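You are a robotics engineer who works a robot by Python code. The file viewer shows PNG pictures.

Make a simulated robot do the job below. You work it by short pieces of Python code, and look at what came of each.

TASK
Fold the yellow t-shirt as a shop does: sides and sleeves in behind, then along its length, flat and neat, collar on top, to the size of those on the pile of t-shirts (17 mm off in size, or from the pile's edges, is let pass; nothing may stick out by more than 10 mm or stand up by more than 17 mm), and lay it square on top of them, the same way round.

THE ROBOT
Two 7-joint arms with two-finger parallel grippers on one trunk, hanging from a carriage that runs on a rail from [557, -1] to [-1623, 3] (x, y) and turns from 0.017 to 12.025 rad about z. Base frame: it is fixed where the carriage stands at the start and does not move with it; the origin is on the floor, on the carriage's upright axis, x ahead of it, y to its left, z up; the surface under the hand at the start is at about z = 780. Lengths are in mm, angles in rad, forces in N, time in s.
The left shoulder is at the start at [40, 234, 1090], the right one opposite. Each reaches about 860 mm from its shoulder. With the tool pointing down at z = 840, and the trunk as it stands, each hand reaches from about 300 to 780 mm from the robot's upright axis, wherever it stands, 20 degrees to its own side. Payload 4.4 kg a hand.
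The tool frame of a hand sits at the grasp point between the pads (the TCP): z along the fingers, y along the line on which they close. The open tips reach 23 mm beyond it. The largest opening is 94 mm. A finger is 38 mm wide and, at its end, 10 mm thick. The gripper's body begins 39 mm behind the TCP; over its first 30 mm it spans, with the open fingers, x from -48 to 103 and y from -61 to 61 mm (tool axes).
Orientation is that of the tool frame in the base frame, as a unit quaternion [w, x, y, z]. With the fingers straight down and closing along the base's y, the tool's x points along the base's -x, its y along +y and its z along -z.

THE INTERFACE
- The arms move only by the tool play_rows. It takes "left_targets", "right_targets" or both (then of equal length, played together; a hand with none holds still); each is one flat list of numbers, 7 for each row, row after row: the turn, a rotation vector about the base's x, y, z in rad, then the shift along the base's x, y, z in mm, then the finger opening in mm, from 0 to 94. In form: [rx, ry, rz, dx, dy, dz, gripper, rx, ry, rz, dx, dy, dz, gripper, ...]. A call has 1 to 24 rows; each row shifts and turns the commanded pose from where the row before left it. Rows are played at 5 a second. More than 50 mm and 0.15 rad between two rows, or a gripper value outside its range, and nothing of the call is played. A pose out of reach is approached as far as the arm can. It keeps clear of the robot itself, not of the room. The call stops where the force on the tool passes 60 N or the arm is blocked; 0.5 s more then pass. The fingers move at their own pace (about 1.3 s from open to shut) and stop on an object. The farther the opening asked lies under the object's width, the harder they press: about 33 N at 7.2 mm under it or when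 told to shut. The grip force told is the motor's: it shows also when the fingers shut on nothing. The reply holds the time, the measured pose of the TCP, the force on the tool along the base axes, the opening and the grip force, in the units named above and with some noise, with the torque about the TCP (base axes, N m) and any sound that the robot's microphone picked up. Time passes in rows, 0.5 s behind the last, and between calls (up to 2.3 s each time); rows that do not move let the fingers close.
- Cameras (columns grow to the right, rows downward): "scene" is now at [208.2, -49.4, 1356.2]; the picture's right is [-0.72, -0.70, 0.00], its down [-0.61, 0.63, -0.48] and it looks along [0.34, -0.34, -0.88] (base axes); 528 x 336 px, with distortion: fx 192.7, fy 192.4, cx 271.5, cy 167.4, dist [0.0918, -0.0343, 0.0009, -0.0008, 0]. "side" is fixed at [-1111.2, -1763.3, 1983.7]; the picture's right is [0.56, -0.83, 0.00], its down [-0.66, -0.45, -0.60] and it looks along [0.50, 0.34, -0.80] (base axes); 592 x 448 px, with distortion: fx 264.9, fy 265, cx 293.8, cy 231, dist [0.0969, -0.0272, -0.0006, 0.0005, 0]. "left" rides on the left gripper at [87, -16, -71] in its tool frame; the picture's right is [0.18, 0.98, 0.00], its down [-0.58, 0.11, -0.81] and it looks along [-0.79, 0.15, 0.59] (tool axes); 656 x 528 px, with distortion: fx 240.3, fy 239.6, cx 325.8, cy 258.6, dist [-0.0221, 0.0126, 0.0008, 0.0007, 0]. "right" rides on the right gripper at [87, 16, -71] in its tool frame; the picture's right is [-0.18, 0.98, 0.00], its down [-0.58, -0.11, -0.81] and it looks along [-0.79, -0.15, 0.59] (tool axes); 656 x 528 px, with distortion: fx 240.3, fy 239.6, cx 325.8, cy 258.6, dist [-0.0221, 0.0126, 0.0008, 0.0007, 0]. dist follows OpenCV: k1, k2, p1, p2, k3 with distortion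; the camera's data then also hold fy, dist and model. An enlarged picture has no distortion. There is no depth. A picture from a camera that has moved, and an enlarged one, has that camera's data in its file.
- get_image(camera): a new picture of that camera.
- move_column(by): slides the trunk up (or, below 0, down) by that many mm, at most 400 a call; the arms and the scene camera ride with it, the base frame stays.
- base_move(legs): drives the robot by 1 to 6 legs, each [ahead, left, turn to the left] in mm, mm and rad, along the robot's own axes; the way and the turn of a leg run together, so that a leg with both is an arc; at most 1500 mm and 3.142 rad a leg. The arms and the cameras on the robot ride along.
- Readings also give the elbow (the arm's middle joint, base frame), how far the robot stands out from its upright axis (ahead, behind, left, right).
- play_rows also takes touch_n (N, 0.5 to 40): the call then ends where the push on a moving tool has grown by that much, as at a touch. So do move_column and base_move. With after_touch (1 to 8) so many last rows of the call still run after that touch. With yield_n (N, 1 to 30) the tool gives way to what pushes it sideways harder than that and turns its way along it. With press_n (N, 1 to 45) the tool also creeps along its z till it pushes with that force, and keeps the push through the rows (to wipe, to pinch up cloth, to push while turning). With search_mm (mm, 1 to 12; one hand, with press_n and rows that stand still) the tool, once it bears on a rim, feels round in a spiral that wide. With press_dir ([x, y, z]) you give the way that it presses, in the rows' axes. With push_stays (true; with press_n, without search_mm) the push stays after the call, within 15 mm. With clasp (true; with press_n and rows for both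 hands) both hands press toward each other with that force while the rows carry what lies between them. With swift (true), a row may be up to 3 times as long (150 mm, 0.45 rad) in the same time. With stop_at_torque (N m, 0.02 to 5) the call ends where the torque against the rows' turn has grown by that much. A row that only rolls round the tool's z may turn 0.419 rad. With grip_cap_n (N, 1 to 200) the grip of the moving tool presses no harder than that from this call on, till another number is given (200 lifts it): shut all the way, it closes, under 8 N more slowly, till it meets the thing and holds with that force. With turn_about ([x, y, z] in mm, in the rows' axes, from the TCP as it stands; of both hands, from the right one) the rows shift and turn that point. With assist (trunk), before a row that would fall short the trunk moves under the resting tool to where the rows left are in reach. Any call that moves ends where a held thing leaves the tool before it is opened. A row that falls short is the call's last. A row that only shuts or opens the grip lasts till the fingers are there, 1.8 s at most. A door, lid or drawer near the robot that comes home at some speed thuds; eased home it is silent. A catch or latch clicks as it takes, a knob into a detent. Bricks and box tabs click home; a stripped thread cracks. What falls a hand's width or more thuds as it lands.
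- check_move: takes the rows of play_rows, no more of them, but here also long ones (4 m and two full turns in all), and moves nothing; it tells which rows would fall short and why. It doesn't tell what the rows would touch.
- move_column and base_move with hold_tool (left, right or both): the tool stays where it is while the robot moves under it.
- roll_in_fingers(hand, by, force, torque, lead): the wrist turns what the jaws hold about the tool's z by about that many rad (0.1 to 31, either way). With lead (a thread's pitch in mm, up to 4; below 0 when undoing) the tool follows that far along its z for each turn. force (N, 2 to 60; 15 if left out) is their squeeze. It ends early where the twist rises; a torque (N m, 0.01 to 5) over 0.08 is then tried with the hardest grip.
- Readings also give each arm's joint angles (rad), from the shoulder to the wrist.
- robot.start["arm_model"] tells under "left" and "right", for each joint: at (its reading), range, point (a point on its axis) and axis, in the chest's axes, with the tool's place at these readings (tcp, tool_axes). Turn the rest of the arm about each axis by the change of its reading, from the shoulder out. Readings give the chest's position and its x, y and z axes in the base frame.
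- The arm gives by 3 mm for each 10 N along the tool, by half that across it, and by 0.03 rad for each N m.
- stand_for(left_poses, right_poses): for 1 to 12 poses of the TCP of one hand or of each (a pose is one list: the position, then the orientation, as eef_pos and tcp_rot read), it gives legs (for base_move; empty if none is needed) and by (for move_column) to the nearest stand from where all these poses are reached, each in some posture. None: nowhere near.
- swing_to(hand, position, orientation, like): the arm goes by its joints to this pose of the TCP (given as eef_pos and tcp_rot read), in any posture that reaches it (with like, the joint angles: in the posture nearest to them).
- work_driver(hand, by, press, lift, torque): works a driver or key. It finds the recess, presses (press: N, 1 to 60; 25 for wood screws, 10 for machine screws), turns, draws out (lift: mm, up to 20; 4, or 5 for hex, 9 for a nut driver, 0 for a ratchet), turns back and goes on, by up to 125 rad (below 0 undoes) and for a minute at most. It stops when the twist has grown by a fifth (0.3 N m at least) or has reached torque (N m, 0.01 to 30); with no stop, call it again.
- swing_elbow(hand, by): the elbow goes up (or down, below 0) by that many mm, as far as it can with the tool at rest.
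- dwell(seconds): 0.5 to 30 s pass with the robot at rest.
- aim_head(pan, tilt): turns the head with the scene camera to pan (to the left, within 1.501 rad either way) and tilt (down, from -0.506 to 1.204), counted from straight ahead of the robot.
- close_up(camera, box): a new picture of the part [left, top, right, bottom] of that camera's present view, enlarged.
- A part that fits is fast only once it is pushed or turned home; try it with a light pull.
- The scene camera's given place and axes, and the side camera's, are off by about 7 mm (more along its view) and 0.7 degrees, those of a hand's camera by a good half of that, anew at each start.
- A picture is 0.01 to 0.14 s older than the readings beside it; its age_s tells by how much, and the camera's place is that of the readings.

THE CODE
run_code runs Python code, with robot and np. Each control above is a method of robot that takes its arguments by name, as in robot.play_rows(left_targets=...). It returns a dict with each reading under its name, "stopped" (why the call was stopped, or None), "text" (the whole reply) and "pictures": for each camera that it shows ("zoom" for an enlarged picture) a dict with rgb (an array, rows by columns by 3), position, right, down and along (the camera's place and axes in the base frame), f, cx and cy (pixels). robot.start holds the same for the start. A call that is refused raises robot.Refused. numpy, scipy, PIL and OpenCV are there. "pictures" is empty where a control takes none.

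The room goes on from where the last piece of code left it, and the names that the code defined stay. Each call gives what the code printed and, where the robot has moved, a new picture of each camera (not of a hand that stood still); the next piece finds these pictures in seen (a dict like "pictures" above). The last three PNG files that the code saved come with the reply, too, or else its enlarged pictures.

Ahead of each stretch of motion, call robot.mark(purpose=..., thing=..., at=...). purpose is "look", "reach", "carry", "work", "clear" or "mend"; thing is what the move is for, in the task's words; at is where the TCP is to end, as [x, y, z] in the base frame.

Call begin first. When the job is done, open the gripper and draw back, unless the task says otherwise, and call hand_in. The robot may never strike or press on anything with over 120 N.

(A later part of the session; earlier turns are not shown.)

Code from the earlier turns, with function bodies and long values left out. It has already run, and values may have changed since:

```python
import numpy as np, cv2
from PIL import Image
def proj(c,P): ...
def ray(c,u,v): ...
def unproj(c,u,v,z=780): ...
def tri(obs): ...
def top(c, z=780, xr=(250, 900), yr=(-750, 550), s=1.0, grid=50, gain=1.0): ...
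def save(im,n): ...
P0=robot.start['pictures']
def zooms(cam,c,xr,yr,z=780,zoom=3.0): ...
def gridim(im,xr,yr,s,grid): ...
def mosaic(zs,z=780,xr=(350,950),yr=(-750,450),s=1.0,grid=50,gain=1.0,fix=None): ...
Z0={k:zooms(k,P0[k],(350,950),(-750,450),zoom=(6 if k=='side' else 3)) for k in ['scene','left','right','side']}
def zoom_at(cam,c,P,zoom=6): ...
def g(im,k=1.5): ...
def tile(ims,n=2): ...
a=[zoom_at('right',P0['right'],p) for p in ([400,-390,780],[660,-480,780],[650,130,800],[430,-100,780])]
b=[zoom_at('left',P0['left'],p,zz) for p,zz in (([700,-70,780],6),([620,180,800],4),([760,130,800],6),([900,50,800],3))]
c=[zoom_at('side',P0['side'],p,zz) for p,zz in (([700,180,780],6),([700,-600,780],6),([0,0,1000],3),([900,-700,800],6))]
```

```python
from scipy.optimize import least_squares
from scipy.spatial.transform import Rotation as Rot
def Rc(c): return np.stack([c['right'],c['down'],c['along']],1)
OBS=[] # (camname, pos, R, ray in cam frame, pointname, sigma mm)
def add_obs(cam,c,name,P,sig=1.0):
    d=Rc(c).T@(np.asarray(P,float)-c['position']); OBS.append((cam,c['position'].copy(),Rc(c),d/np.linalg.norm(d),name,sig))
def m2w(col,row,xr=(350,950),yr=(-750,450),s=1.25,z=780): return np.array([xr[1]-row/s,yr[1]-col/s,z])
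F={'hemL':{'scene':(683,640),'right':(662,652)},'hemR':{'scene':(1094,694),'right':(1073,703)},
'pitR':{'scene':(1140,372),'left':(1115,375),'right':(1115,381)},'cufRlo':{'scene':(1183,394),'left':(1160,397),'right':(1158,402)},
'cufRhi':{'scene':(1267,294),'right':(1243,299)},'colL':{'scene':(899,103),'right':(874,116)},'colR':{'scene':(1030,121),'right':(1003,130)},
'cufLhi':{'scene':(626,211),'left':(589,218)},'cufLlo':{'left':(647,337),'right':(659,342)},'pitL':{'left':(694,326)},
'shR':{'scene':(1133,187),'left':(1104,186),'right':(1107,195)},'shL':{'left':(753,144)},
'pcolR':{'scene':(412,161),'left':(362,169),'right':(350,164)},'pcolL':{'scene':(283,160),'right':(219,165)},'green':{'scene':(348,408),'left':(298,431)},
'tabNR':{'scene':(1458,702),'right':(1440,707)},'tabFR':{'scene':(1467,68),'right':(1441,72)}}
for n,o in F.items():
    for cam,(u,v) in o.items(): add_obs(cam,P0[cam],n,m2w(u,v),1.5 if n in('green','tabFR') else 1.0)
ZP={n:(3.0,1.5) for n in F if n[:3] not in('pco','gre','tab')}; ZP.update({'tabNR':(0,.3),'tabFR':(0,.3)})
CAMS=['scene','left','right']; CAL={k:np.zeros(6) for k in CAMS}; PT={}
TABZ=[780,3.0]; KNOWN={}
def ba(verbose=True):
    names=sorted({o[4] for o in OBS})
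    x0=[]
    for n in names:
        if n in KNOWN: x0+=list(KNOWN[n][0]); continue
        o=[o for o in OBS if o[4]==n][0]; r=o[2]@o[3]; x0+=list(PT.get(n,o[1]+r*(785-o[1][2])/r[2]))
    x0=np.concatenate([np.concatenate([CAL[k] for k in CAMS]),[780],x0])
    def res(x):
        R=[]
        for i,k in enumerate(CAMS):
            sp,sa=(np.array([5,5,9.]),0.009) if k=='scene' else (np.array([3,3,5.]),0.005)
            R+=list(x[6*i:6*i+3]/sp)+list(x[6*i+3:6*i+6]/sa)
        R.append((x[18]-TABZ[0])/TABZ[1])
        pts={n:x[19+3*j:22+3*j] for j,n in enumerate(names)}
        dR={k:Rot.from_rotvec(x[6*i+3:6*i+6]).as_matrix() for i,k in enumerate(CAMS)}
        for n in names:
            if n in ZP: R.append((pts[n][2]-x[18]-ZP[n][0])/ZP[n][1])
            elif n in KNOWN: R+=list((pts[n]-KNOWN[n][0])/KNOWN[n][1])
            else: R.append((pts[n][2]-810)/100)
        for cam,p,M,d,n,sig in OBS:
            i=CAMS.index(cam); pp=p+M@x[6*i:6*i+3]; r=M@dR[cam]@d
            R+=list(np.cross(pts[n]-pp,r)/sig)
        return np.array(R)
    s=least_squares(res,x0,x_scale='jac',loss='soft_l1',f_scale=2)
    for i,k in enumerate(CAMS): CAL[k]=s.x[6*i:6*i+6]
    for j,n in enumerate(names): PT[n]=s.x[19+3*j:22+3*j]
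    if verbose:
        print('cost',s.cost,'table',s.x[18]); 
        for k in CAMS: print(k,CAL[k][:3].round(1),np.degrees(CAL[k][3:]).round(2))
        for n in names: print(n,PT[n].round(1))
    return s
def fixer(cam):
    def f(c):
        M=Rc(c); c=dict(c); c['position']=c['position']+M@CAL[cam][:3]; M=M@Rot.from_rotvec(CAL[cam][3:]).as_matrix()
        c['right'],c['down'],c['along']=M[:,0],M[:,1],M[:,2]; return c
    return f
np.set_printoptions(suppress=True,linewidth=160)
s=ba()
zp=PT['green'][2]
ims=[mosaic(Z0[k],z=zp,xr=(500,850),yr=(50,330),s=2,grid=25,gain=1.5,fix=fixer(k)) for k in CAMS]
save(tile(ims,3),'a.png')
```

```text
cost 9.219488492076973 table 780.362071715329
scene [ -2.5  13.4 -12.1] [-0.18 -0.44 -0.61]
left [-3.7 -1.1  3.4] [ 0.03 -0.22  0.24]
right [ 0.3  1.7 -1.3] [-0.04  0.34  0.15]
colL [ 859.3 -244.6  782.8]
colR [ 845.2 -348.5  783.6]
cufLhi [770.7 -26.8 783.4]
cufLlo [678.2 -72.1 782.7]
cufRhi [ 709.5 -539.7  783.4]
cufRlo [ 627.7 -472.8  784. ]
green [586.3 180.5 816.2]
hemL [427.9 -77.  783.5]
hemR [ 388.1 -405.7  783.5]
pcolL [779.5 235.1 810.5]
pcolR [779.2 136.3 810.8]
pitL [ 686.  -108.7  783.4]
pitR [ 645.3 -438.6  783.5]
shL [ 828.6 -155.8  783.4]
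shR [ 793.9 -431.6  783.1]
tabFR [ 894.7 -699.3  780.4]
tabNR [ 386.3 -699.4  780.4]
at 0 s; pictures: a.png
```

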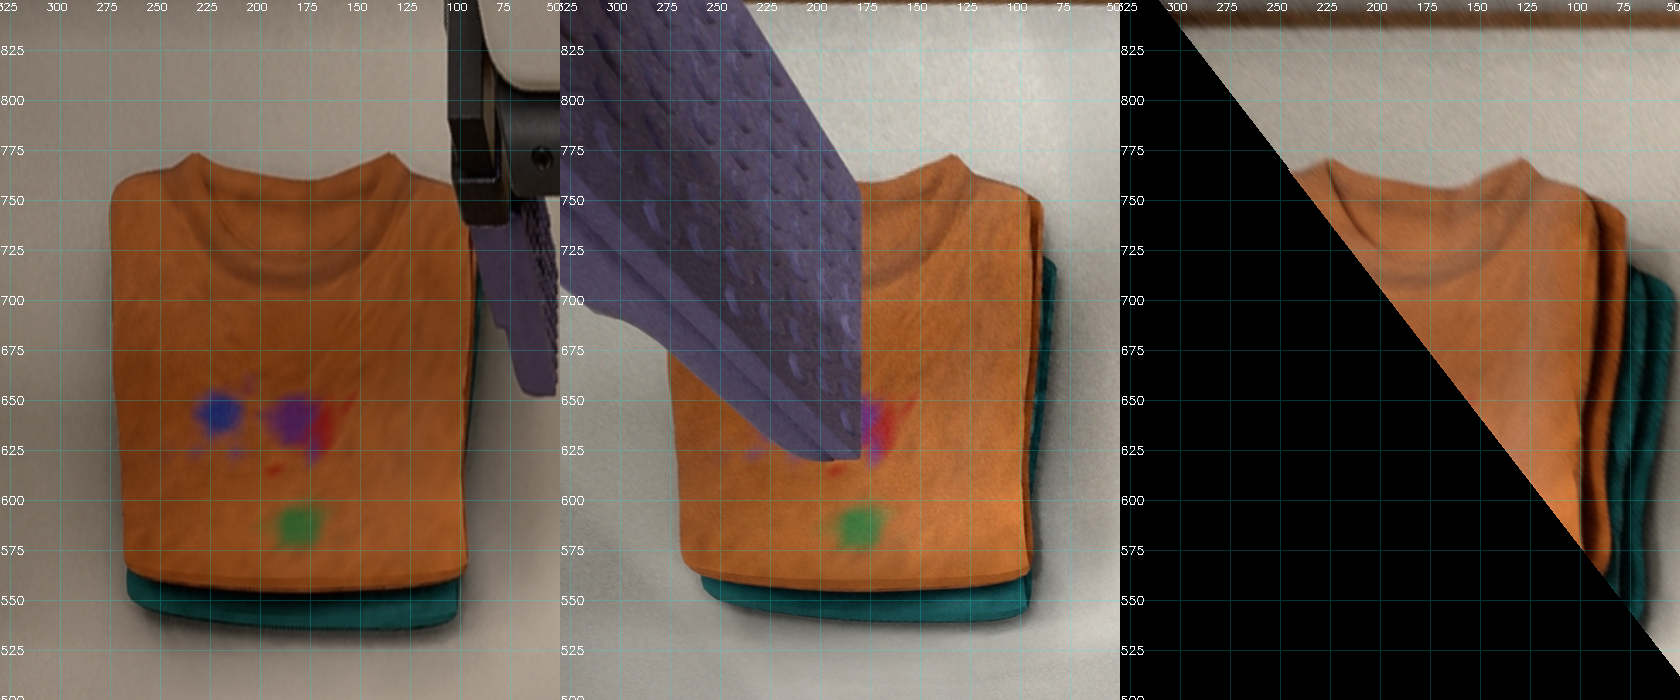

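```python
AM=robot.start['arm_model']
def fk(hand,q):
    m=AM[hand]; R=np.eye(3); t=np.zeros(3); pts=[];axs=[]
    for i in range(7):
        p=np.array(m['point'][i]);a=np.array(m['axis'][i]);a=a/np.linalg.norm(a)
        pts.append(R@p+t);axs.append(R@a)
        Ri=Rot.from_rotvec(a*(q[i]-m['at'][i])).as_matrix()
        t=R@(p-Ri@p)+t; R=R@Ri
    return R@np.array(m['tcp'])+t, R@np.array(m['tool_axes']).T, np.array(pts), np.array(axs)
def Rz(a): return Rot.from_rotvec([0,0,a]).as_matrix()
def ik(hand,P,R,q0,stand,n=60,ebias=None):
    x0,h,zc=stand; B=Rz(h); Pc=B.T@(np.array(P)-[x0,0,zc]); Rc_=B.T@R
    q=np.array(q0,float); rg=np.array(AM[hand]['range'])
    for it in range(n):
        p,r,pts,axs=fk(hand,q)
        e=np.concatenate([(Pc-p)/300,Rot.from_matrix(Rc_@r.T).as_rotvec()])
        if np.linalg.norm(e)<1e-4: break
        J=np.concatenate([np.cross(axs,p-pts).T/300,axs.T])
        dq=J.T@np.linalg.solve(J@J.T+1e-4*np.eye(6),e); dq*=min(1,0.3/np.abs(dq).max())
        q=np.clip(q+dq,rg[:,0]+.02,rg[:,1]-.02)
    p,r,pts,axs=fk(hand,q)
    return q,np.linalg.norm(Pc-p),pts@B.T+[x0,0,zc]
RD=np.array([[-1,0,0],[0,1,0],[0,0,-1.]])
O=(PT['hemL']+PT['hemR'])/2; vv=(PT['colL']+PT['colR'])/2-O; TH=np.arctan2(vv[1],vv[0])*0.5+0.5*(np.arctan2(*(PT['hemL']-PT['hemR'])[[1,0]])-np.pi/2)
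V=np.array([np.cos(TH),np.sin(TH),0]);U=np.array([-np.sin(TH),np.cos(TH),0]);O[2]=0
def S(u,v,z): return O+U*u+V*v+[0,0,z]
def toS(P): d=np.asarray(P)-O; return np.array([d@U,d@V,d[2]])
print(np.degrees(TH),O)
for n in PT: print(n,toS(PT[n]).round(1))
w=[robot.close_up(camera='side',box=[150,0,350,150])['pictures']['zoom'],robot.close_up(camera='left',box=[430,100,656,400])['pictures']['zoom'],robot.close_up(camera='scene',box=[0,130,200,336])['pictures']['zoom'],robot.close_up(camera='side',box=[120,80,360,260])['pictures']['zoom']]
for i,c in enumerate(w[:2]): save(cv2.resize(g(c['rgb'],1.6),None,fx=2,fy=2),'ab'[i]+'.png')
save(cv2.resize(g(w[3]['rgb'],1.8),None,fx=2,fy=2),'c.png')
```

```text
-6.991647602747902 [ 408.03007565 -241.36487034    0.        ]
colL [ 51.7 448.3 782.8]
colR [-53.2 447.  783.6]
cufLhi [257.1 333.9 783.4]
cufLlo [200.9 247.5 782.7]
cufRhi [-259.4  335.5  783.4]
cufRlo [-203.   246.2  784. ]
green [440.4 125.6 816.2]
hemL [165.6  -0.3 783.5]
hemR [-165.6    0.3  783.5]
pcolL [518.1 310.7 810.5]
pcolR [420.1 322.4 810.8]
pitL [165.6 259.8 783.4]
pitR [-166.9  259.5  783.5]
shL [136.2 407.  783.4]
shR [-141.8  406.2  783.1]
tabFR [-395.3  538.8  780.4]
tabNR [-457.2   34.2  780.4]
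at 0 s; pictures: a.png, b.png, c.png
```

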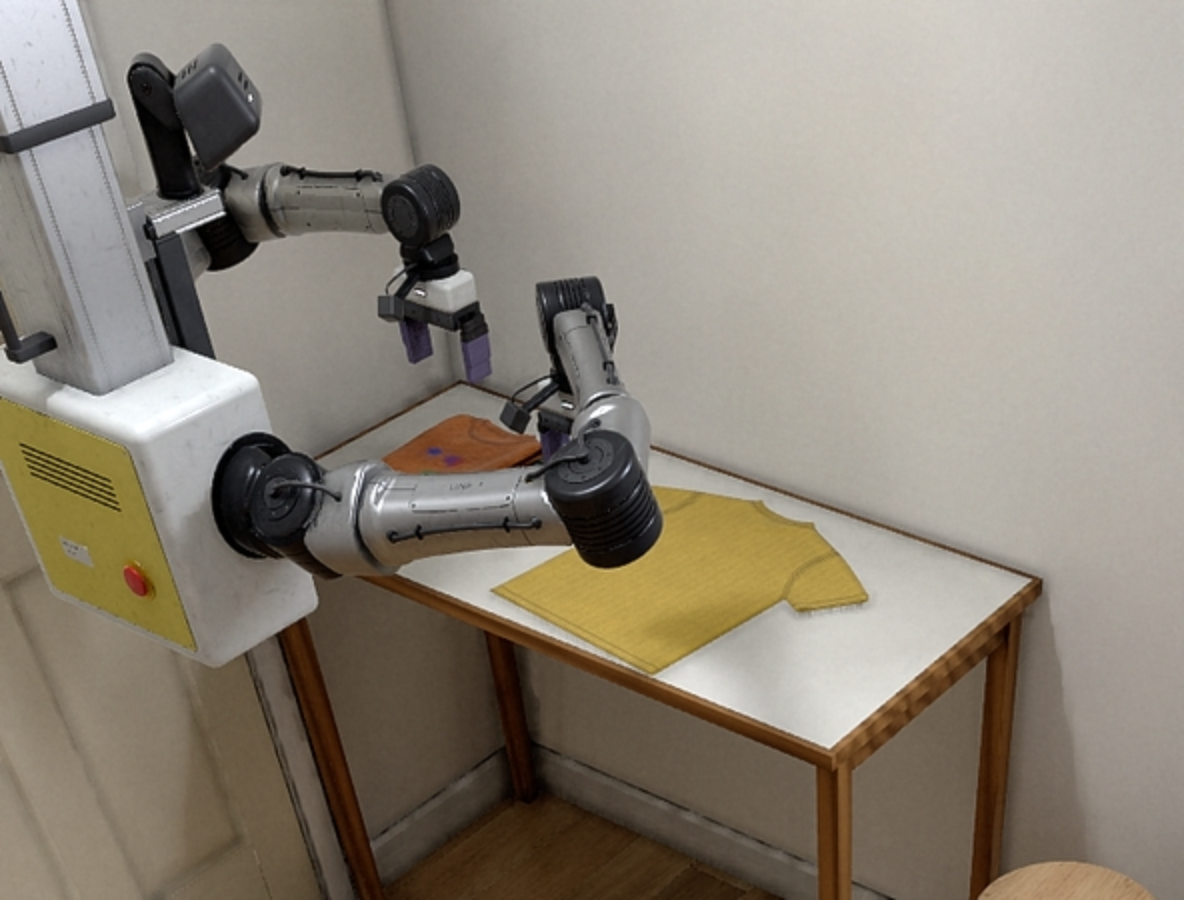

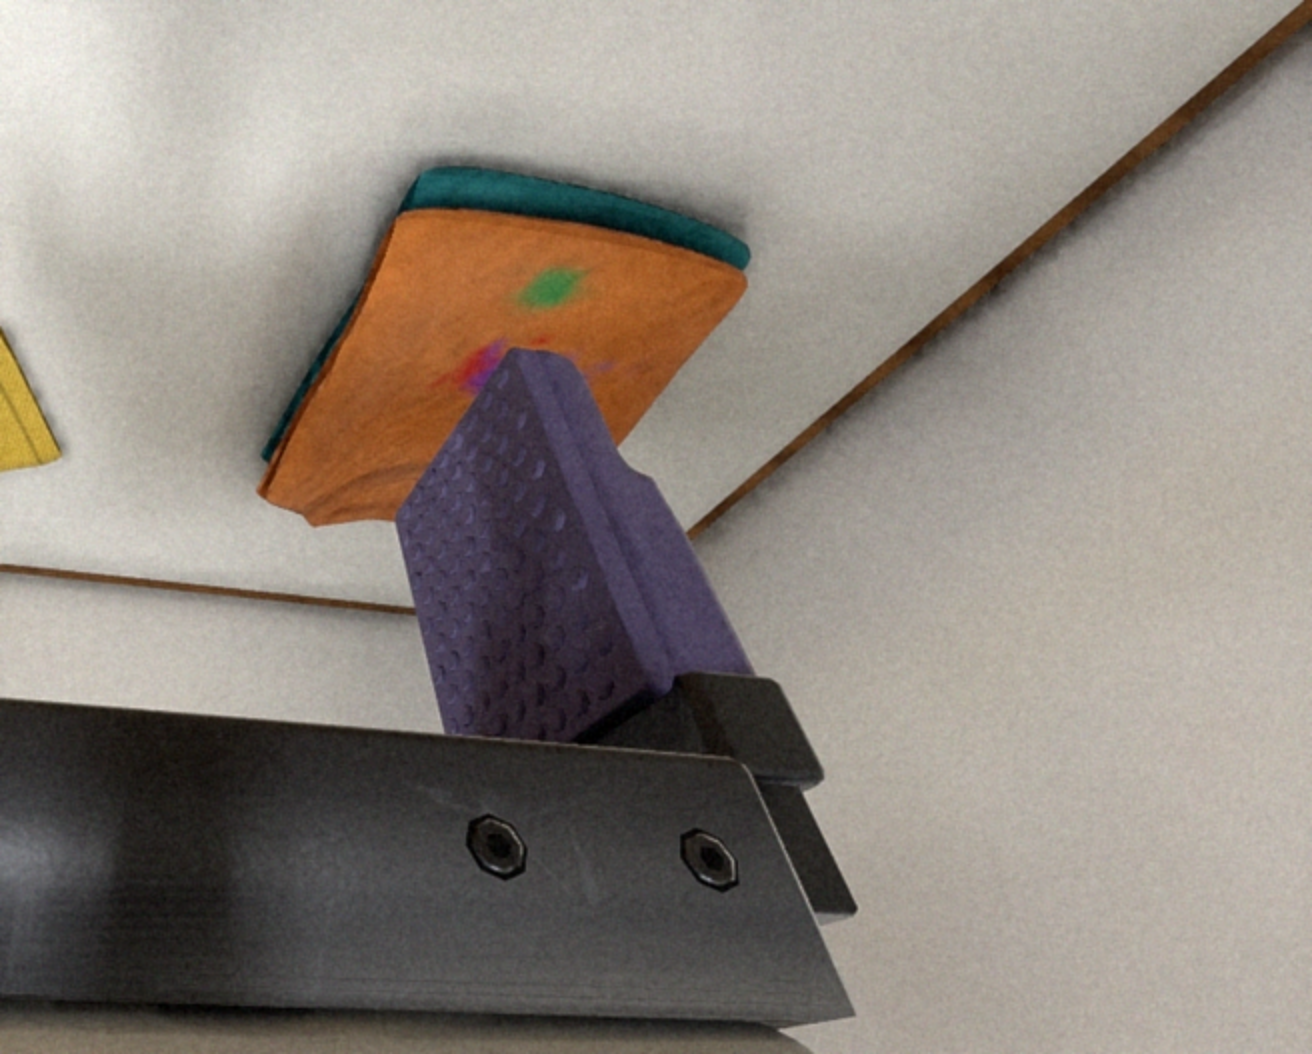

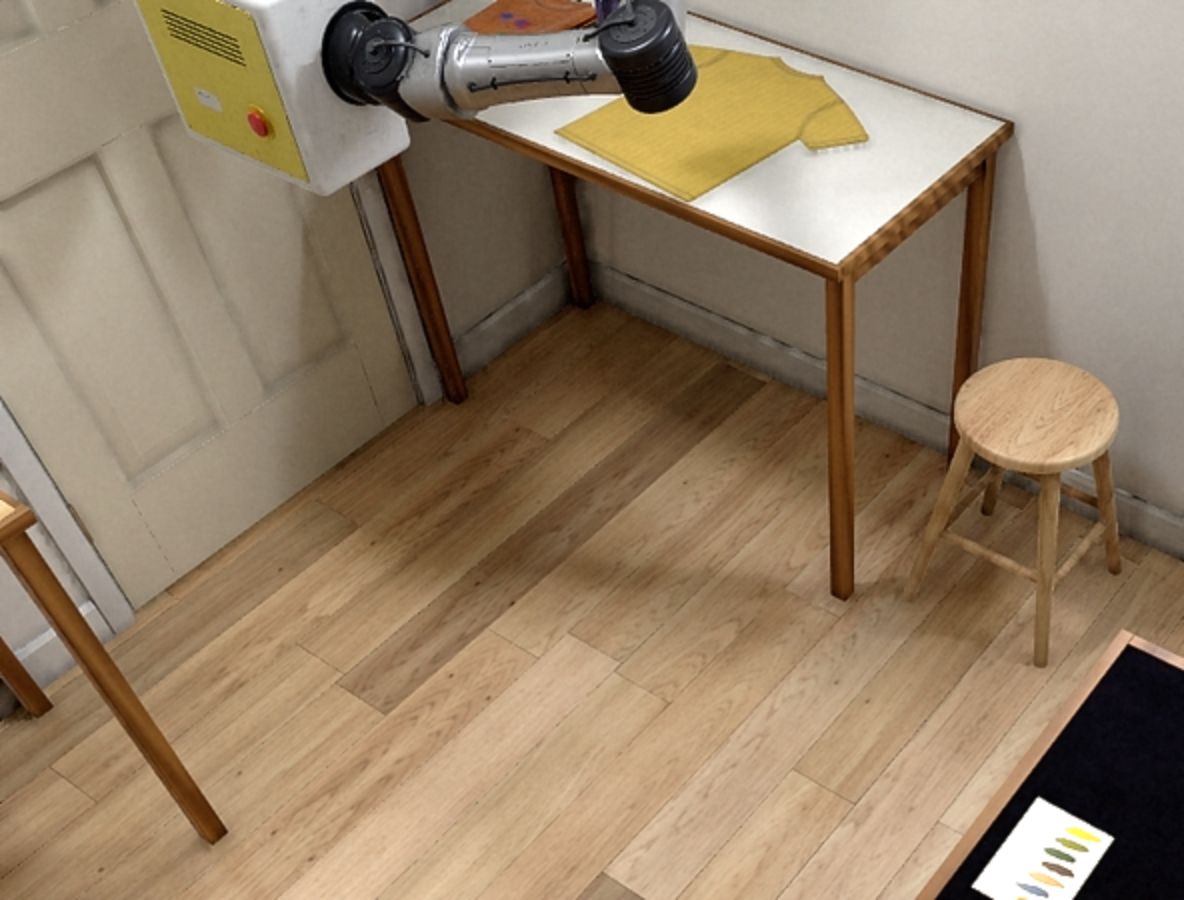

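```python
c=w[3]
for n,(u,v) in dict(legFL=(584,307),legNL=(456,402),legNR=(842,598),skL1=(570,305),skL2=(475,370),door1=(400,420),door2=(150,600),skB1=(620,308),skB2=(820,400),skB3=(1150,545)).items():
    print(n,unproj(c,u/2,v/2,0).round())
print('tab',unproj(c,1014/2,123/2,780).round(),unproj(c,842/2,268/2,780).round(),unproj(w[0],461/2,381/2,780).round())
def segd(a,b,c,d):
    t=np.linspace(0,1,12)[:,None];A=a+(b-a)*t;B=c+(d-c)*t
    return np.linalg.norm(A[:,None]-B[None],axis=2).min()
def tiltR(ang,yaw=0):  # ang>0: the top of the hand leans to +u
    return Rot.from_rotvec(-V*ang).as_matrix()@Rz(TH+yaw)@RD
def evalstand(stand,seq,qL=None,qR=None,pr=True):
    qL=AM['left']['at'] if qL is None else qL;qR=AM['right']['at'] if qR is None else qR
    out=[]
    for (PL,RL,PR,RR) in seq:
        qL,eL,pL=ik('left',PL,RL,qL,stand);qR,eR,pR=ik('right',PR,RR,qR,stand)
        cl=min(segd(a,b,c,d) for a,b in[(pL[1],pL[3]),(pL[3],pL[5]),(pL[5],PL)] for c,d in[(pR[1],pR[3]),(pR[3],pR[5]),(pR[5],PR)])
        out.append((eL,eR,cl))
        if pr: print('  err',round(eL),round(eR),'clear',round(cl),'elbL',pL[3].round(),'elbR',pR[3].round(),qL.round(2),qR.round(2))
    return out
t=np.radians(28)
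far=[(S(-235,315,803),0),(S(-91,315,930),t/2),(S(60,315,810),t),(S(-75,385,808),0),(S(91,385,970),t/2),(S(255,385,812),t)]
near=[(S(-142,25,803),0),(S(-91,25,850),t/2),(S(-30,25,810),t),(S(-75,25,808),0),(S(91,25,970),t/2),(S(255,25,812),t)]
for st in[(200,0,1090),(230,-0.1,1090),(230,0.1,1090)]:
    print('right far',st); evalstand(st,[(n[0],tiltR(n[1]),f[0],tiltR(f[1])) for n,f in zip(near,far)])
for st in[(250,-0.9,1090),(220,-1.1,1090)]:
    print('left far',st); evalstand(st,[(f[0],tiltR(f[1]),n[0],tiltR(n[1])) for n,f in zip(near,far)])
```

```text
legFL [867. 376.   0.]
legNL [428. 379.   0.]
legNR [ 421. -699.   -0.]
skL1 [854. 409.   0.]
skL2 [538. 425.   0.]
door1 [311. 439.   0.]
door2 [-369.  451.    0.]
skB1 [914. 300.   0.]
skB2 [ 903. -306.   -0.]
skB3 [  906. -1144.    -0.]
tab [ 906. -730.  780.] [ 387. -727.  780.] [914. 398. 780.]
right far (200, 0, 1090)
  err 222 0 clear 282 elbL [522.  66. 908.] elbR [ 403. -573. 1106.] [ 1.   -0.38 -1.6   1.16  1.04 -1.71  1.73] [ 1.78  1.19 -2.23  1.55  1.67 -1.11  0.43]
  err 91 0 clear 238 elbL [543.  66. 944.] elbR [ 465. -523. 1176.] [ 1.12 -0.38 -1.55  1.47  1.09 -1.53  1.83] [ 2.01  0.95 -2.18  1.81  1.61 -1.47  0.91]
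  err 0 0 clear 189 elbL [540. 108. 902.] elbR [ 586. -375. 1129.] [ 1.01 -0.26 -1.6   1.76  0.92 -1.31  1.86] [ 1.74  0.45 -2.23  1.64  1.54 -1.45  1.28]
  err 117 0 clear 239 elbL [526.  66. 913.] elbR [ 513. -492. 1105.] [ 1.02 -0.38 -1.59  1.36  1.05 -1.74  1.77] [ 1.68  0.83 -2.11  1.44  1.72 -1.13  0.68]
  err 0 0 clear 187 elbL [575. 132. 954.] elbR [ 571. -375. 1198.] [ 1.16 -0.2  -1.2   2.09  1.28 -1.93  1.98] [ 1.93  0.46 -2.06  1.42  1.81 -1.52  0.98]
  err 0 0 clear 290 elbL [483. 394. 852.] elbR [ 610. -168. 1077.] [ 0.77  0.52 -1.29  2.42  0.97 -1.46  1.56] [ 1.58 -0.11 -2.17  0.84  1.74 -1.56  1.03]
right far (230, -0.1, 1090)
  err 189 0 clear 265 elbL [560.  33. 912.] elbR [ 405. -578. 1107.] [ 1.02 -0.38 -1.6   1.21  1.05 -1.71  1.83] [ 1.76  1.1  -2.2   1.58  1.66 -1.11  0.45]
  err 61 0 clear 210 elbL [576.  32. 941.] elbR [ 469. -525. 1182.] [ 1.11 -0.38 -1.55  1.55  1.06 -1.57  1.95] [ 1.99  0.85 -2.15  1.83  1.62 -1.45  0.92]
  err 0 0 clear 188 elbL [583.  89. 896.] elbR [ 592. -379. 1130.] [ 1.01 -0.22 -1.61  1.85  0.85 -1.35  2.  ] [ 1.73  0.35 -2.21  1.67  1.54 -1.45  1.3 ]
  err 85 0 clear 210 elbL [562.  33. 916.] elbR [ 516. -499. 1105.] [ 1.03 -0.38 -1.59  1.43  1.06 -1.75  1.89] [ 1.67  0.74 -2.09  1.47  1.7  -1.13  0.7 ]
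  err 0 0 clear 188 elbL [620. 103. 954.] elbR [ 576. -379. 1201.] [ 1.16 -0.17 -1.21  2.19  1.29 -1.95  2.15] [ 1.92  0.37 -2.03  1.45  1.81 -1.51  1.  ]
  err 22 0 clear 285 elbL [541. 389. 858.] elbR [ 617. -173. 1079.] [ 0.76  0.59 -1.37  2.49  0.86 -1.45  1.74] [ 1.59 -0.2  -2.16  0.88  1.74 -1.56  1.06]
right far (230, 0.1, 1090)
  err 261 0 clear 295 elbL [507.  94. 860.] elbR [ 401. -589. 1094.] [ 0.82 -0.38 -1.63  1.23  0.9  -1.83  1.72] [ 1.92  1.45 -2.32  1.72  1.55 -1.17  0.48]
  err 143 0 clear 242 elbL [538.  97. 898.] elbR [ 480. -549. 1155.] [ 0.96 -0.38 -1.56  1.51  0.98 -1.65  1.8 ] [ 2.08  1.18 -2.21  2.    1.54 -1.55  0.98]
  err 0 0 clear 175 elbL [521. 106. 870.] elbR [ 628. -395. 1132.] [ 0.87 -0.35 -1.6   1.76  0.84 -1.41  1.79] [ 1.77  0.62 -2.25  1.85  1.49 -1.47  1.42]
  err 163 0 clear 269 elbL [507.  94. 860.] elbR [ 531. -519. 1112.] [ 0.82 -0.38 -1.58  1.41  0.88 -1.88  1.72] [ 1.76  1.05 -2.19  1.66  1.63 -1.11  0.79]
  err 0 0 clear 169 elbL [571. 122. 939.] elbR [ 605. -405. 1204.] [ 1.09 -0.32 -1.23  2.09  1.24 -1.99  1.98] [ 1.99  0.65 -2.09  1.66  1.78 -1.52  1.12]
  err 0 0 clear 329 elbL [478. 389. 836.] elbR [ 668. -201. 1103.] [ 0.75  0.43 -1.33  2.43  0.95 -1.51  1.55] [ 1.65  0.09 -2.17  1.19  1.73 -1.53  1.25]
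left far (250, -0.9, 1090)
  err 0 0 clear 267 elbL [ 665. -194. 1031.] elbR [ 174. -542. 1120.] [ 1.42  0.   -1.72  0.68  1.59 -1.37  1.46] [ 1.71  0.52 -2.13  2.1   1.42 -1.09  0.81]
  err 0 0 clear 291 elbL [ 810.  -19. 1105.] elbR [ 240. -514. 1165.] [ 1.62  0.62 -1.66  1.69  1.54 -1.28  1.85] [ 1.82  0.32 -2.1   2.24  1.37 -1.29  1.14]
  err 0 0 clear 301 elbL [ 829.  155. 1045.] elbR [ 343. -452. 1136.] [ 1.37  1.08 -1.76  2.1   1.13 -0.85  1.92] [ 1.74 -0.   -2.16  2.21  1.28 -1.48  1.47]
  err 0 0 clear 359 elbL [ 796.  -48. 1059.] elbR [ 224. -527. 1123.] [ 1.5   0.53 -1.8   1.34  1.57 -1.29  1.6 ] [ 1.71  0.38 -2.11  2.18  1.39 -1.1   1.03]
  err 0 0 clear 233 elbL [ 829.  167. 1122.] elbR [ 349. -405. 1242.] [ 1.76  1.12 -1.7   1.96  1.65 -1.34  1.62] [ 2.   -0.08 -1.7   2.24  1.8  -1.43  1.47]
  err 0 85 clear 207 elbL [ 762.  335. 1079.] elbR [ 413. -314.  954.] [ 1.45  1.6  -1.88  2.11  1.52 -0.73  1.22] [ 1.18 -0.38 -1.9   1.85  1.3  -1.99  1.73]
left far (220, -1.1, 1090)
  err 0 0 clear 284 elbL [ 708. -195. 1040.] elbR [ 146. -498. 1112.] [ 1.44  0.39 -1.72  1.    1.58 -1.34  1.6 ] [ 1.67  0.23 -2.05  1.85  1.54 -1.11  0.63]
  err 0 0 clear 291 elbL [ 812.  -19. 1103.] elbR [ 199. -468. 1167.] [ 1.64  0.94 -1.67  1.81  1.53 -1.28  1.86] [ 1.81  0.07 -2.05  2.    1.45 -1.25  0.95]
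  err 0 0 clear 301 elbL [ 813.  154. 1064.] elbR [ 285. -411. 1149.] [ 1.36  1.4  -1.78  2.16  1.15 -0.78  1.88] [ 1.78 -0.22 -2.14  1.99  1.34 -1.39  1.26]
  err 0 0 clear 360 elbL [ 802.  -49. 1060.] elbR [ 185. -482. 1123.] [ 1.48  0.85 -1.78  1.48  1.54 -1.29  1.61] [ 1.7   0.11 -2.06  1.94  1.52 -1.09  0.83]
  err 0 0 clear 190 elbL [ 810.  167. 1101.] elbR [ 283. -372. 1243.] [ 1.75  1.44 -1.65  2.02  1.63 -1.4   1.56] [ 2.03 -0.25 -1.69  2.04  1.8  -1.41  1.24]
  err 0 140 clear 232 elbL [ 726.  323. 1082.] elbR [ 312. -331.  931.] [ 1.53  1.91 -1.97  2.09  1.61 -0.75  1.05] [ 1.11 -0.38 -1.92  1.76  1.19 -1.99  1.53]
at 0 s; pictures: none, as the robot has not moved
```

```python
# analytic-ish feasibility: sweep the elbow round the shoulder-wrist line through IK from several seeds is slow; use the null-space push away from the limits
def ik2(hand,P,R,q0,stand,n=80):
    x0,h,zc=stand; B=Rz(h); Pc=B.T@(np.array(P)-[x0,0,zc]); Rc_=B.T@R
    q=np.array(q0,float); rg=np.array(AM[hand]['range'])
    for it in range(n):
        p,r,pts,axs=fk(hand,q)
        e=np.concatenate([(Pc-p)/300,Rot.from_matrix(Rc_@r.T).as_rotvec()])
        J=np.concatenate([np.cross(axs,p-pts).T/300,axs.T])
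        Jp=J.T@np.linalg.inv(J@J.T+1e-4*np.eye(6))
        gq=np.clip(rg[:,0]+.3-q,0,1)-np.clip(q-rg[:,1]+.3,0,1)
        dn=(np.eye(7)-Jp@J)@gq*0.8*(it<n-10)
        if np.linalg.norm(e)<1e-3 and np.linalg.norm(dn)<2e-3: break
        dq=Jp@e+dn; dq*=min(1,0.3/np.abs(dq).max())
        q=np.clip(q+dq,rg[:,0]+.02,rg[:,1]-.02)
    p,r,pts,axs=fk(hand,q)
    return q,np.linalg.norm(Pc-p),pts@B.T+[x0,0,zc],np.minimum(q-rg[:,0],rg[:,1]-q).min()
def reachm(hand,P,R,stand):
    x0,h,zc=stand; W=np.array(P)-R[:,2]*162; sh=Rz(h)@[40,234.3*(1 if hand=='left' else -1),0]+[x0,0,zc]
    return np.linalg.norm(W-sh)
qL0=[1.6,.6,-1.7,1.7,1.5,-1.3,1.7];qR0=[1.8,.4,-2.0,2.1,1.4,-1.3,1.1]
def folds(sg,t=np.radians(25)):
    f1=[(S(sg*235,315,803),S(sg*142,25,803),0),(S(-sg*60,315,810),S(sg*30,25,810),-sg*t)]
    f2=[(S(-sg*-75,380,808),S(sg*75,30,808),0),(S(-sg*255,380,812),S(-sg*255,30,812),-sg*t)]
    return f1,f2
import itertools,time
t0=time.time()
for sg in(1,-1):
  for nm,fs in zip(('f1','f2'),folds(sg)):
    res=[]
    for x0,h,zc in itertools.product(range(100,400,40),np.arange(-1.5,-0.2,0.15),(1090,1200)):
        st=(x0,h,zc)
        rm=max(max(reachm('left',a,tiltR(t),st),reachm('right',b,tiltR(t),st)) for a,b,t in fs)
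        if rm>685: continue
        m=9;e=0
        for a,b,t in fs:
            for hand,P,q0 in(('right',b,qR0),('left',a,qL0)):
                q,er,pts,mm=ik2(hand,P,tiltR(t),q0,st,40);m=min(m,mm);e=max(e,er)
            if e>3: break
        if e<3: res.append((round(m,2),x0,round(h,2),zc,round(rm)))
    res.sort(reverse=True);print(sg,nm,len(res),[tuple(map(float,r)) for r in res[:14]],round(time.time()-t0))
```

```text
1 f1 63 [(0.34, 260.0, -0.75, 1200.0, 655.0), (0.31, 220.0, -0.75, 1200.0, 671.0), (0.31, 220.0, -0.75, 1090.0, 640.0), (0.3, 180.0, -0.75, 1090.0, 659.0), (0.29, 300.0, -0.9, 1200.0, 608.0), (0.29, 260.0, -0.9, 1200.0, 622.0), (0.28, 300.0, -0.75, 1200.0, 640.0), (0.28, 220.0, -0.9, 1200.0, 638.0), (0.28, 140.0, -0.75, 1090.0, 681.0), (0.27, 260.0, -1.05, 1200.0, 590.0), (0.26, 220.0, -0.9, 1090.0, 605.0), (0.25, 180.0, -0.9, 1200.0, 657.0), (0.24, 220.0, -1.05, 1200.0, 606.0), (0.23, 300.0, -1.05, 1200.0, 576.0)] 1
1 f2 15 [(0.29, 380.0, -1.35, 1200.0, 678.0), (0.28, 340.0, -1.5, 1200.0, 655.0), (0.25, 300.0, -1.35, 1090.0, 668.0), (0.24, 300.0, -1.5, 1200.0, 667.0), (0.22, 380.0, -1.5, 1200.0, 646.0), (0.2, 260.0, -1.35, 1090.0, 682.0), (0.19, 300.0, -1.5, 1090.0, 635.0), (0.18, 340.0, -1.35, 1090.0, 657.0), (0.18, 260.0, -1.5, 1200.0, 680.0), (0.12, 260.0, -1.5, 1090.0, 650.0), (0.11, 340.0, -1.5, 1090.0, 623.0), (0.1, 380.0, -1.35, 1090.0, 648.0), (0.07, 380.0, -1.2, 1090.0, 682.0), (0.04, 220.0, -1.5, 1090.0, 667.0)] 2
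-1 f1 46 [(0.3, 220.0, -1.05, 1090.0, 657.0), (0.29, 340.0, -1.05, 1200.0, 652.0), (0.29, 300.0, -1.05, 1200.0, 662.0), (0.29, 300.0, -1.2, 1200.0, 628.0), (0.29, 260.0, -1.05, 1200.0, 673.0), (0.29, 260.0, -1.05, 1090.0, 643.0), (0.29, 260.0, -1.2, 1200.0, 640.0), (0.28, 180.0, -1.05, 1090.0, 673.0), (0.27, 260.0, -0.9, 1090.0, 678.0), (0.27, 220.0, -1.2, 1200.0, 653.0), (0.26, 260.0, -1.35, 1200.0, 607.0), (0.26, 220.0, -1.2, 1090.0, 622.0), (0.24, 340.0, -1.2, 1200.0, 619.0), (0.24, 300.0, -1.35, 1200.0, 596.0)] 2
-1 f2 5 [(0.04, 340.0, -0.45, 1200.0, 671.0), (0.02, 380.0, -0.6, 1200.0, 625.0), (0.02, 340.0, -0.6, 1200.0, 640.0), (0.02, 300.0, -0.6, 1200.0, 658.0), (0.02, 260.0, -0.6, 1200.0, 678.0)] 4
at 0 s; pictures: none, as the robot has not moved
```

```python
import pickle
LAST=[robot.start]
def q2R(q): return Rot.from_quat([q[1],q[2],q[3],q[0]]).as_matrix()
def R2q(R): q=Rot.from_matrix(R).as_quat(); return [q[3],q[0],q[1],q[2]]
def pose(h): r=LAST[-1]; return np.array(r[h+'_eef_pos'],float),q2R(r[h+'_tcp_rot']),float(r[h+'_finger_gap'])
def rep(r):
    LAST.append(r)
    print('t',r['time'],'stopped',r['stopped'],'base',r['robot x, y, heading'],'chest',r['chest position'])
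    for h in('left','right'):
        print(' ',h,np.round(r[h+'_eef_pos'],1),'S',toS(r[h+'_eef_pos']).round(1),'F',r[h+'_wrist_force'],'gap',r[h+'_finger_gap'],'grip',r[h+'_grip_force'],'elb',r[h+'_elbow'],'q',np.round(r[h+'_joint angles'],2))
    extra=[l for l in r['text'].split('\n') if l.split(':')[0] not in r]
    if extra: print('  >>',extra)
    return r
def rows_of(h,traj):
    p,R,_=pose(h); out=[]
    for P,Rn,gp in traj:
        out+=list(Rot.from_matrix(Rn@R.T).as_rotvec())+list(np.asarray(P)-p)+[float(np.clip(gp,0,94))]; p=np.asarray(P,float);R=Rn
    return [float(x) for x in out]
def kw(L,R):
    k={}
    if L is not None:k['left_targets']=rows_of('left',L)
    if R is not None:k['right_targets']=rows_of('right',R)
    return k
def play(L=None,R=None,**k): return rep(robot.play_rows(**kw(L,R),**k))
def check(L=None,R=None):
    k=kw(L,R)
    for n,v in k.items():
        a=np.array(v).reshape(-1,7);print(n,len(a),'max step',np.linalg.norm(a[:,3:6],axis=1).max().round(1),np.linalg.norm(a[:,:3],axis=1).max().round(3))
    print(robot.check_move(**k)['text'])
def ease(n,a=0.25):
    t=(np.arange(n)+.5)/n; v=np.minimum(1,np.minimum(t,1-t)/a); v=0.15+0.85*v; return np.cumsum(v)/v.sum()
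def slerp(R0,R1,s): return Rot.from_rotvec(Rot.from_matrix(R1@R0.T).as_rotvec()*s).as_matrix()@R0
def bez(pts,s):
    pts=[np.asarray(p,float) for p in pts]
    while len(pts)>1: pts=[a+(b-a)*s for a,b in zip(pts[:-1],pts[1:])]
    return pts[0]
def path(h,ctrl,R1,gap,n,start=None):
    p,R,g0=pose(h) if start is None else start
    ss=np.linspace(0,1,200);C=np.array([bez([p]+list(ctrl),s) for s in ss]);d=np.concatenate([[0],np.cumsum(np.linalg.norm(np.diff(C,axis=0),axis=1))])
    return [(bez([p]+list(ctrl),np.interp(e*d[-1],d,ss)),slerp(R,R1,e),gap) for e in ease(n)]
def leg_to(x,hd):
    bx,by,bh=LAST[-1]['robot x, y, heading']; d=Rz(-bh)@[x-bx,0,0]; a=hd-bh
    if abs(a)<1e-6: return [float(d[0]),float(d[1]),0.0]
    M=np.array([[np.sin(a),-(1-np.cos(a))],[1-np.cos(a),np.sin(a)]])/a
    v=np.linalg.solve(M,d[:2]); return [float(v[0]),float(v[1]),float(a)]
r=ray(w[0],215/2,665/2); print('trunk corner',w[0]['position']+r*(-90-w[0]['position'][0])/r[0])
f1,f2=folds(1)
print(robot.stand_for(left_poses=[list(map(float,list(a)+R2q(tiltR(t)))) for a,b,t in f1],right_poses=[list(map(float,list(b)+R2q(tiltR(t)))) for a,b,t in f1])['text'])
print(robot.stand_for(left_poses=[list(map(float,list(a)+R2q(tiltR(t)))) for a,b,t in f1+f2],right_poses=[list(map(float,list(b)+R2q(tiltR(t)))) for a,b,t in f1+f2])['text'])
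print(leg_to(200,-0.8))
```

```text
trunk corner [ -90.         -183.02564434  955.00677634]
legs: [[226.5, -0.3, 0.0], [0.0, 0.0, -1.047]]
by: 0.0
legs: [[301.5, -0.5, 0.0], [0.0, 0.0, -1.571]]
by: 100.0
[191.1632377002677, 80.7098771490955, -0.801]
at 0 s; pictures: scene, side
```

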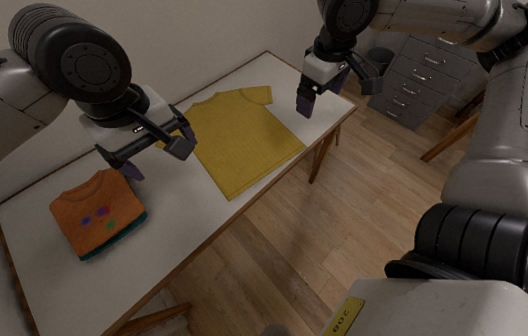

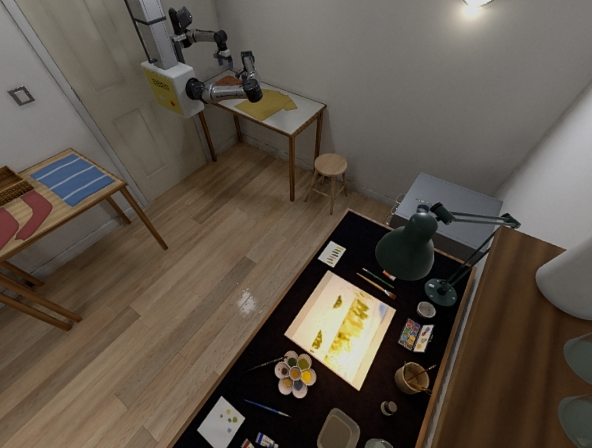

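```python
robot.mark(purpose='reach',thing='yellow t-shirt, left sleeve and hem corner',at=[float(x) for x in S(235,315,810)])
r=rep(robot.base_move(legs=[leg_to(210,-0.85)]))
robot.mark(purpose='look',thing='yellow t-shirt',at=[float(x) for x in r['left_eef_pos']])
r=rep(robot.aim_head(pan=0.45,tilt=1.2))
```

```text
t 2.8 stopped None base [213.7, -4.2, -0.846] chest [215.3, -0.1, 1090.2]
  left [ 508.4 -374.6 1074.8] S [-120.   115.8 1074.8] F [0.6, -1.0, -0.7] gap 94.0 grip 0.0 elb [692.0, -108.0, 1192.0] q [ 1.84  0.21 -1.5   1.61  1.84 -1.69  1.43]
  right [ 195.6 -517.3 1056.4] S [-299.7 -177.3 1056.4] F [-0.5, -0.4, 2.0] gap 94.0 grip 0.1 elb [-126.0, -500.0, 1165.0] q [ 2.28  1.3  -1.96  2.19  1.89 -1.71  0.88]
t 4.7 stopped None base [214.0, -4.2, -0.846] chest [215.5, -0.4, 1090.2]
  left [ 508.4 -375.1 1074.9] S [-120.5  115.9 1074.9] F [0.9, -0.7, -0.6] gap 94.0 grip 0.0 elb [692.0, -109.0, 1192.0] q [ 1.84  0.21 -1.5   1.61  1.84 -1.69  1.43]
  right [ 195.6 -517.7 1056.6] S [-300.1 -177.2 1056.6] F [-0.5, -0.1, 1.7] gap 94.0 grip 0.1 elb [-126.0, -500.0, 1165.0] q [ 2.28  1.3  -1.96  2.19  1.89 -1.71  0.88]
at 5 s; pictures: scene, right, left, side
```

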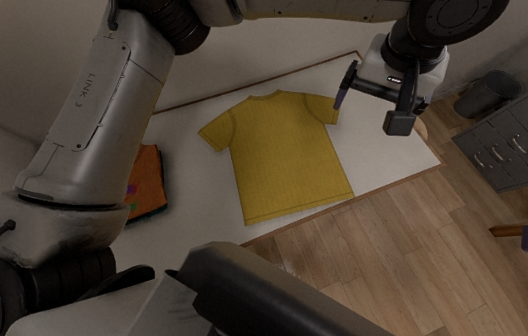

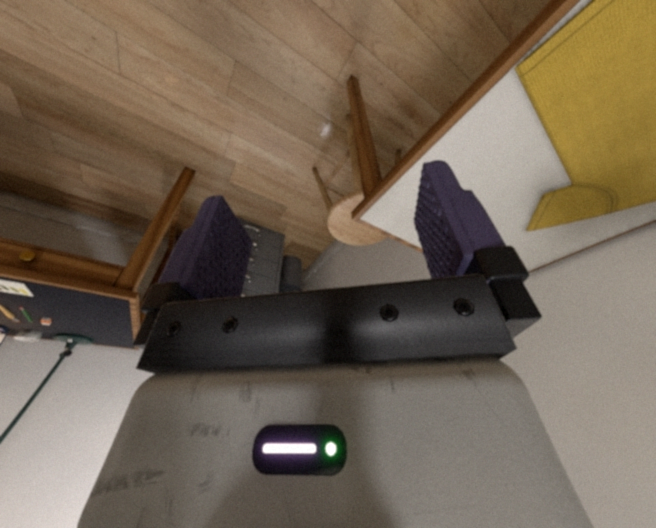

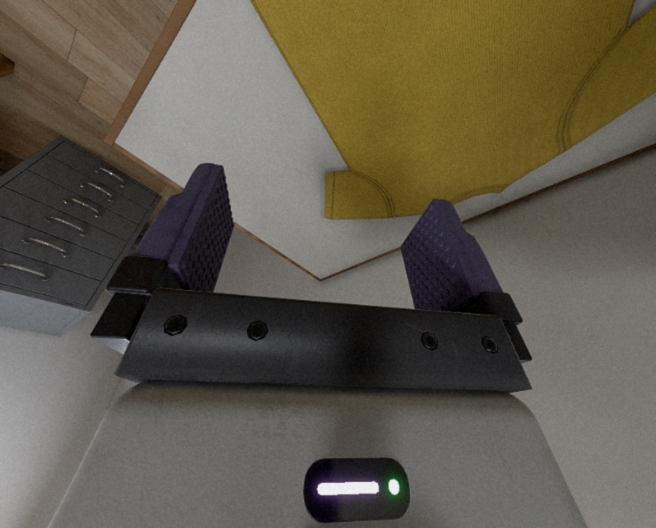

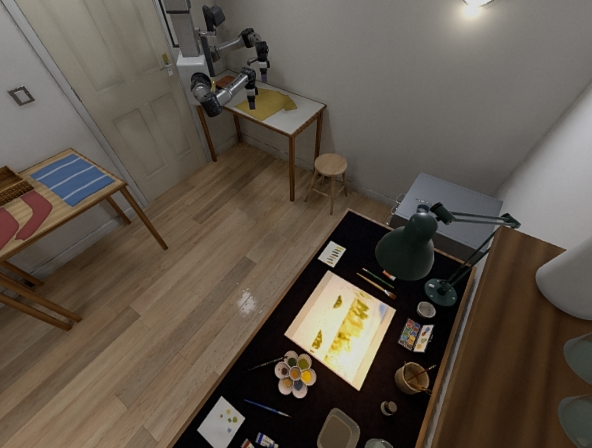

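```python
def snap(cam,xr,yr,z=783,zoom=3):
    c=robot.get_image(camera=cam)['pictures'][cam]; return c,zooms(cam,c,xr,yr,z,zoom)
def overlay(im,pts,xr,yr,s,col=(255,0,0)):
    for P in pts: cv2.circle(im,(int(round((yr[1]-P[1])*s)),int(round((xr[1]-P[0])*s))),3,col,1)
    return im
XR,YR=(360,920),(-720,0)
C1={};Z1={}
for k,n in zip(CAMS,'abc'):
    C1[k],Z1[k]=snap(k,XR,YR)
    save(overlay(mosaic(Z1[k],z=783,xr=XR,yr=YR,s=1.6,gain=1.3,grid=0,fix=fixer(k)),[p for p in PT.values() if p[2]<790],XR,YR,1.6),n+'.png')
```

```text
at 5 s; pictures: a.png, b.png, c.png
```

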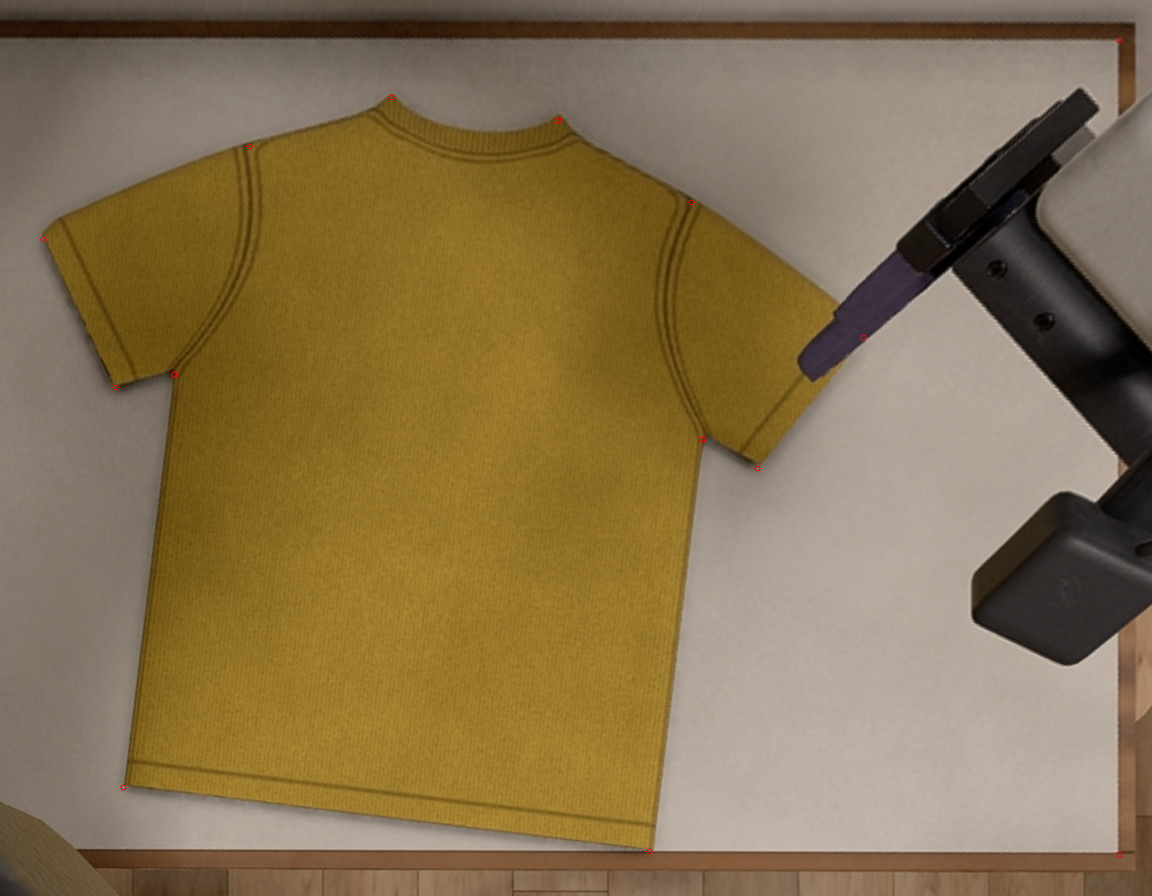

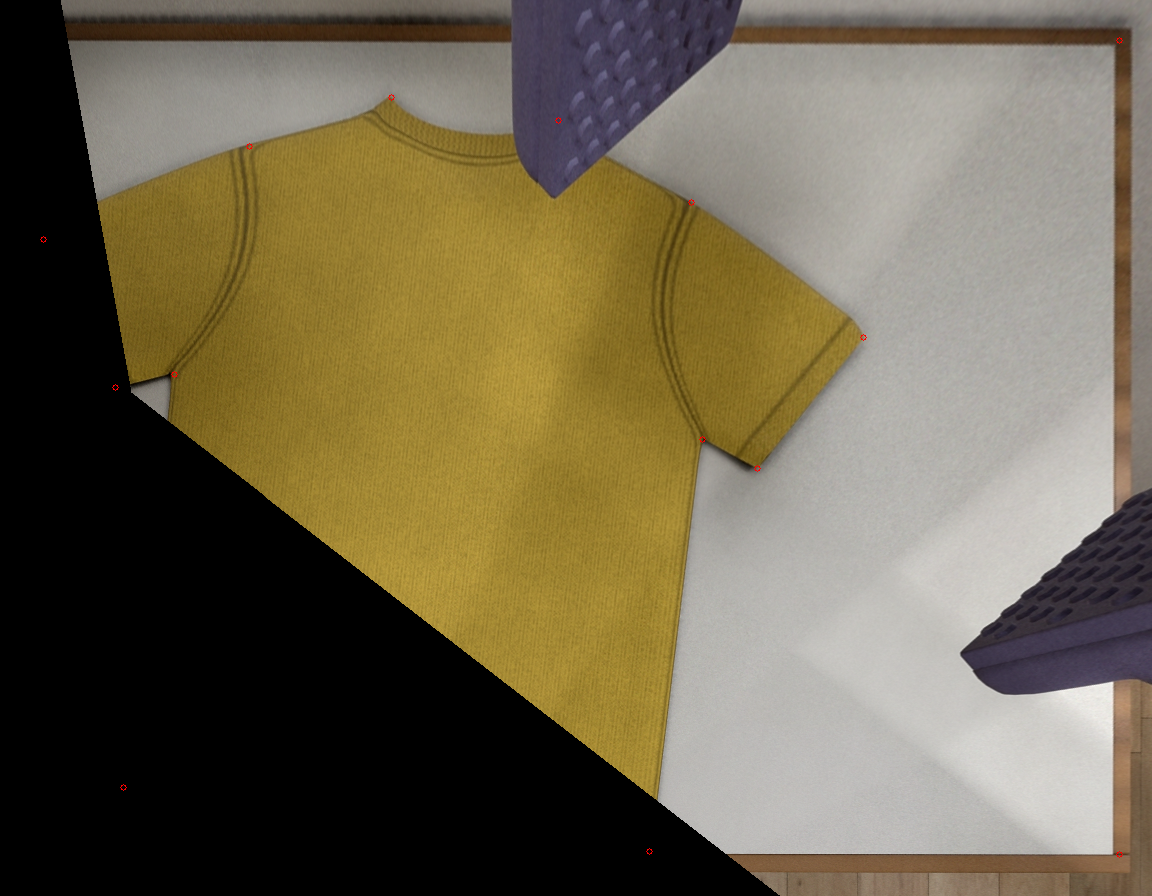

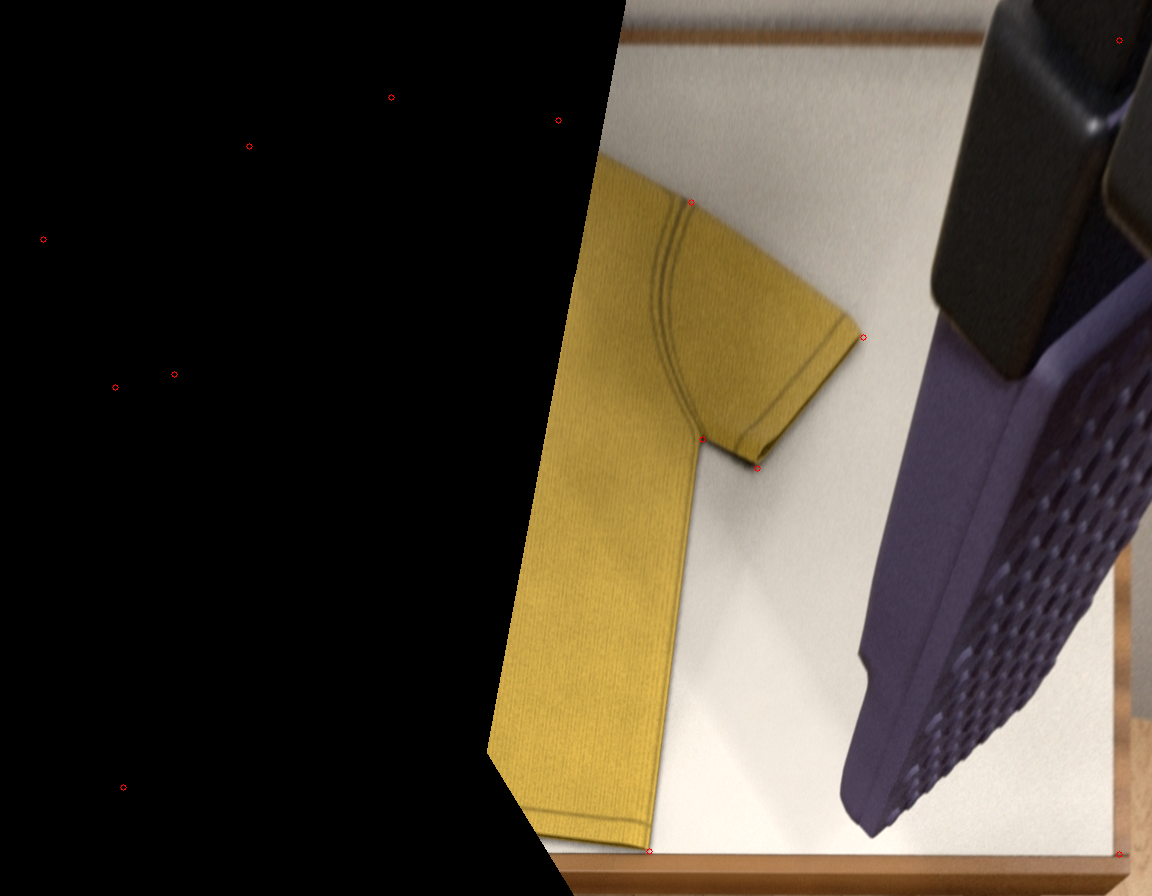

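```python
W0=36
cuf_hi=np.array([257.1,333.9]);cuf_lo=np.array([200.9,247.5]);cd=(cuf_hi-cuf_lo)/np.linalg.norm(cuf_hi-cuf_lo);cn=np.array([cd[1],-cd[0]])
YAW1=np.arctan2(cd[0],cd[1])
gL=cuf_hi-cd*36-cn*(7+W0/2); gR=np.array([165.6-7-W0/2,24])
print(gL,gR,np.degrees(YAW1))
RL1=tiltR(0,YAW1);RR1=tiltR(0)
L=path('left',[S(*gL,1000),S(*gL,822)],RL1,W0,18)
R=path('right',[S(gR[0]-60,gR[1],980),S(*gR,822)],RR1,W0,18)
check(L,R)
```

```text
[216.51394293 317.35394393] [140.6  24. ] 33.042510939019955
left_targets 18 max step 35.3 0.091
right_targets 18 max step 39.3 0.05
every row is in reach
at 5 s; pictures: scene, side
```

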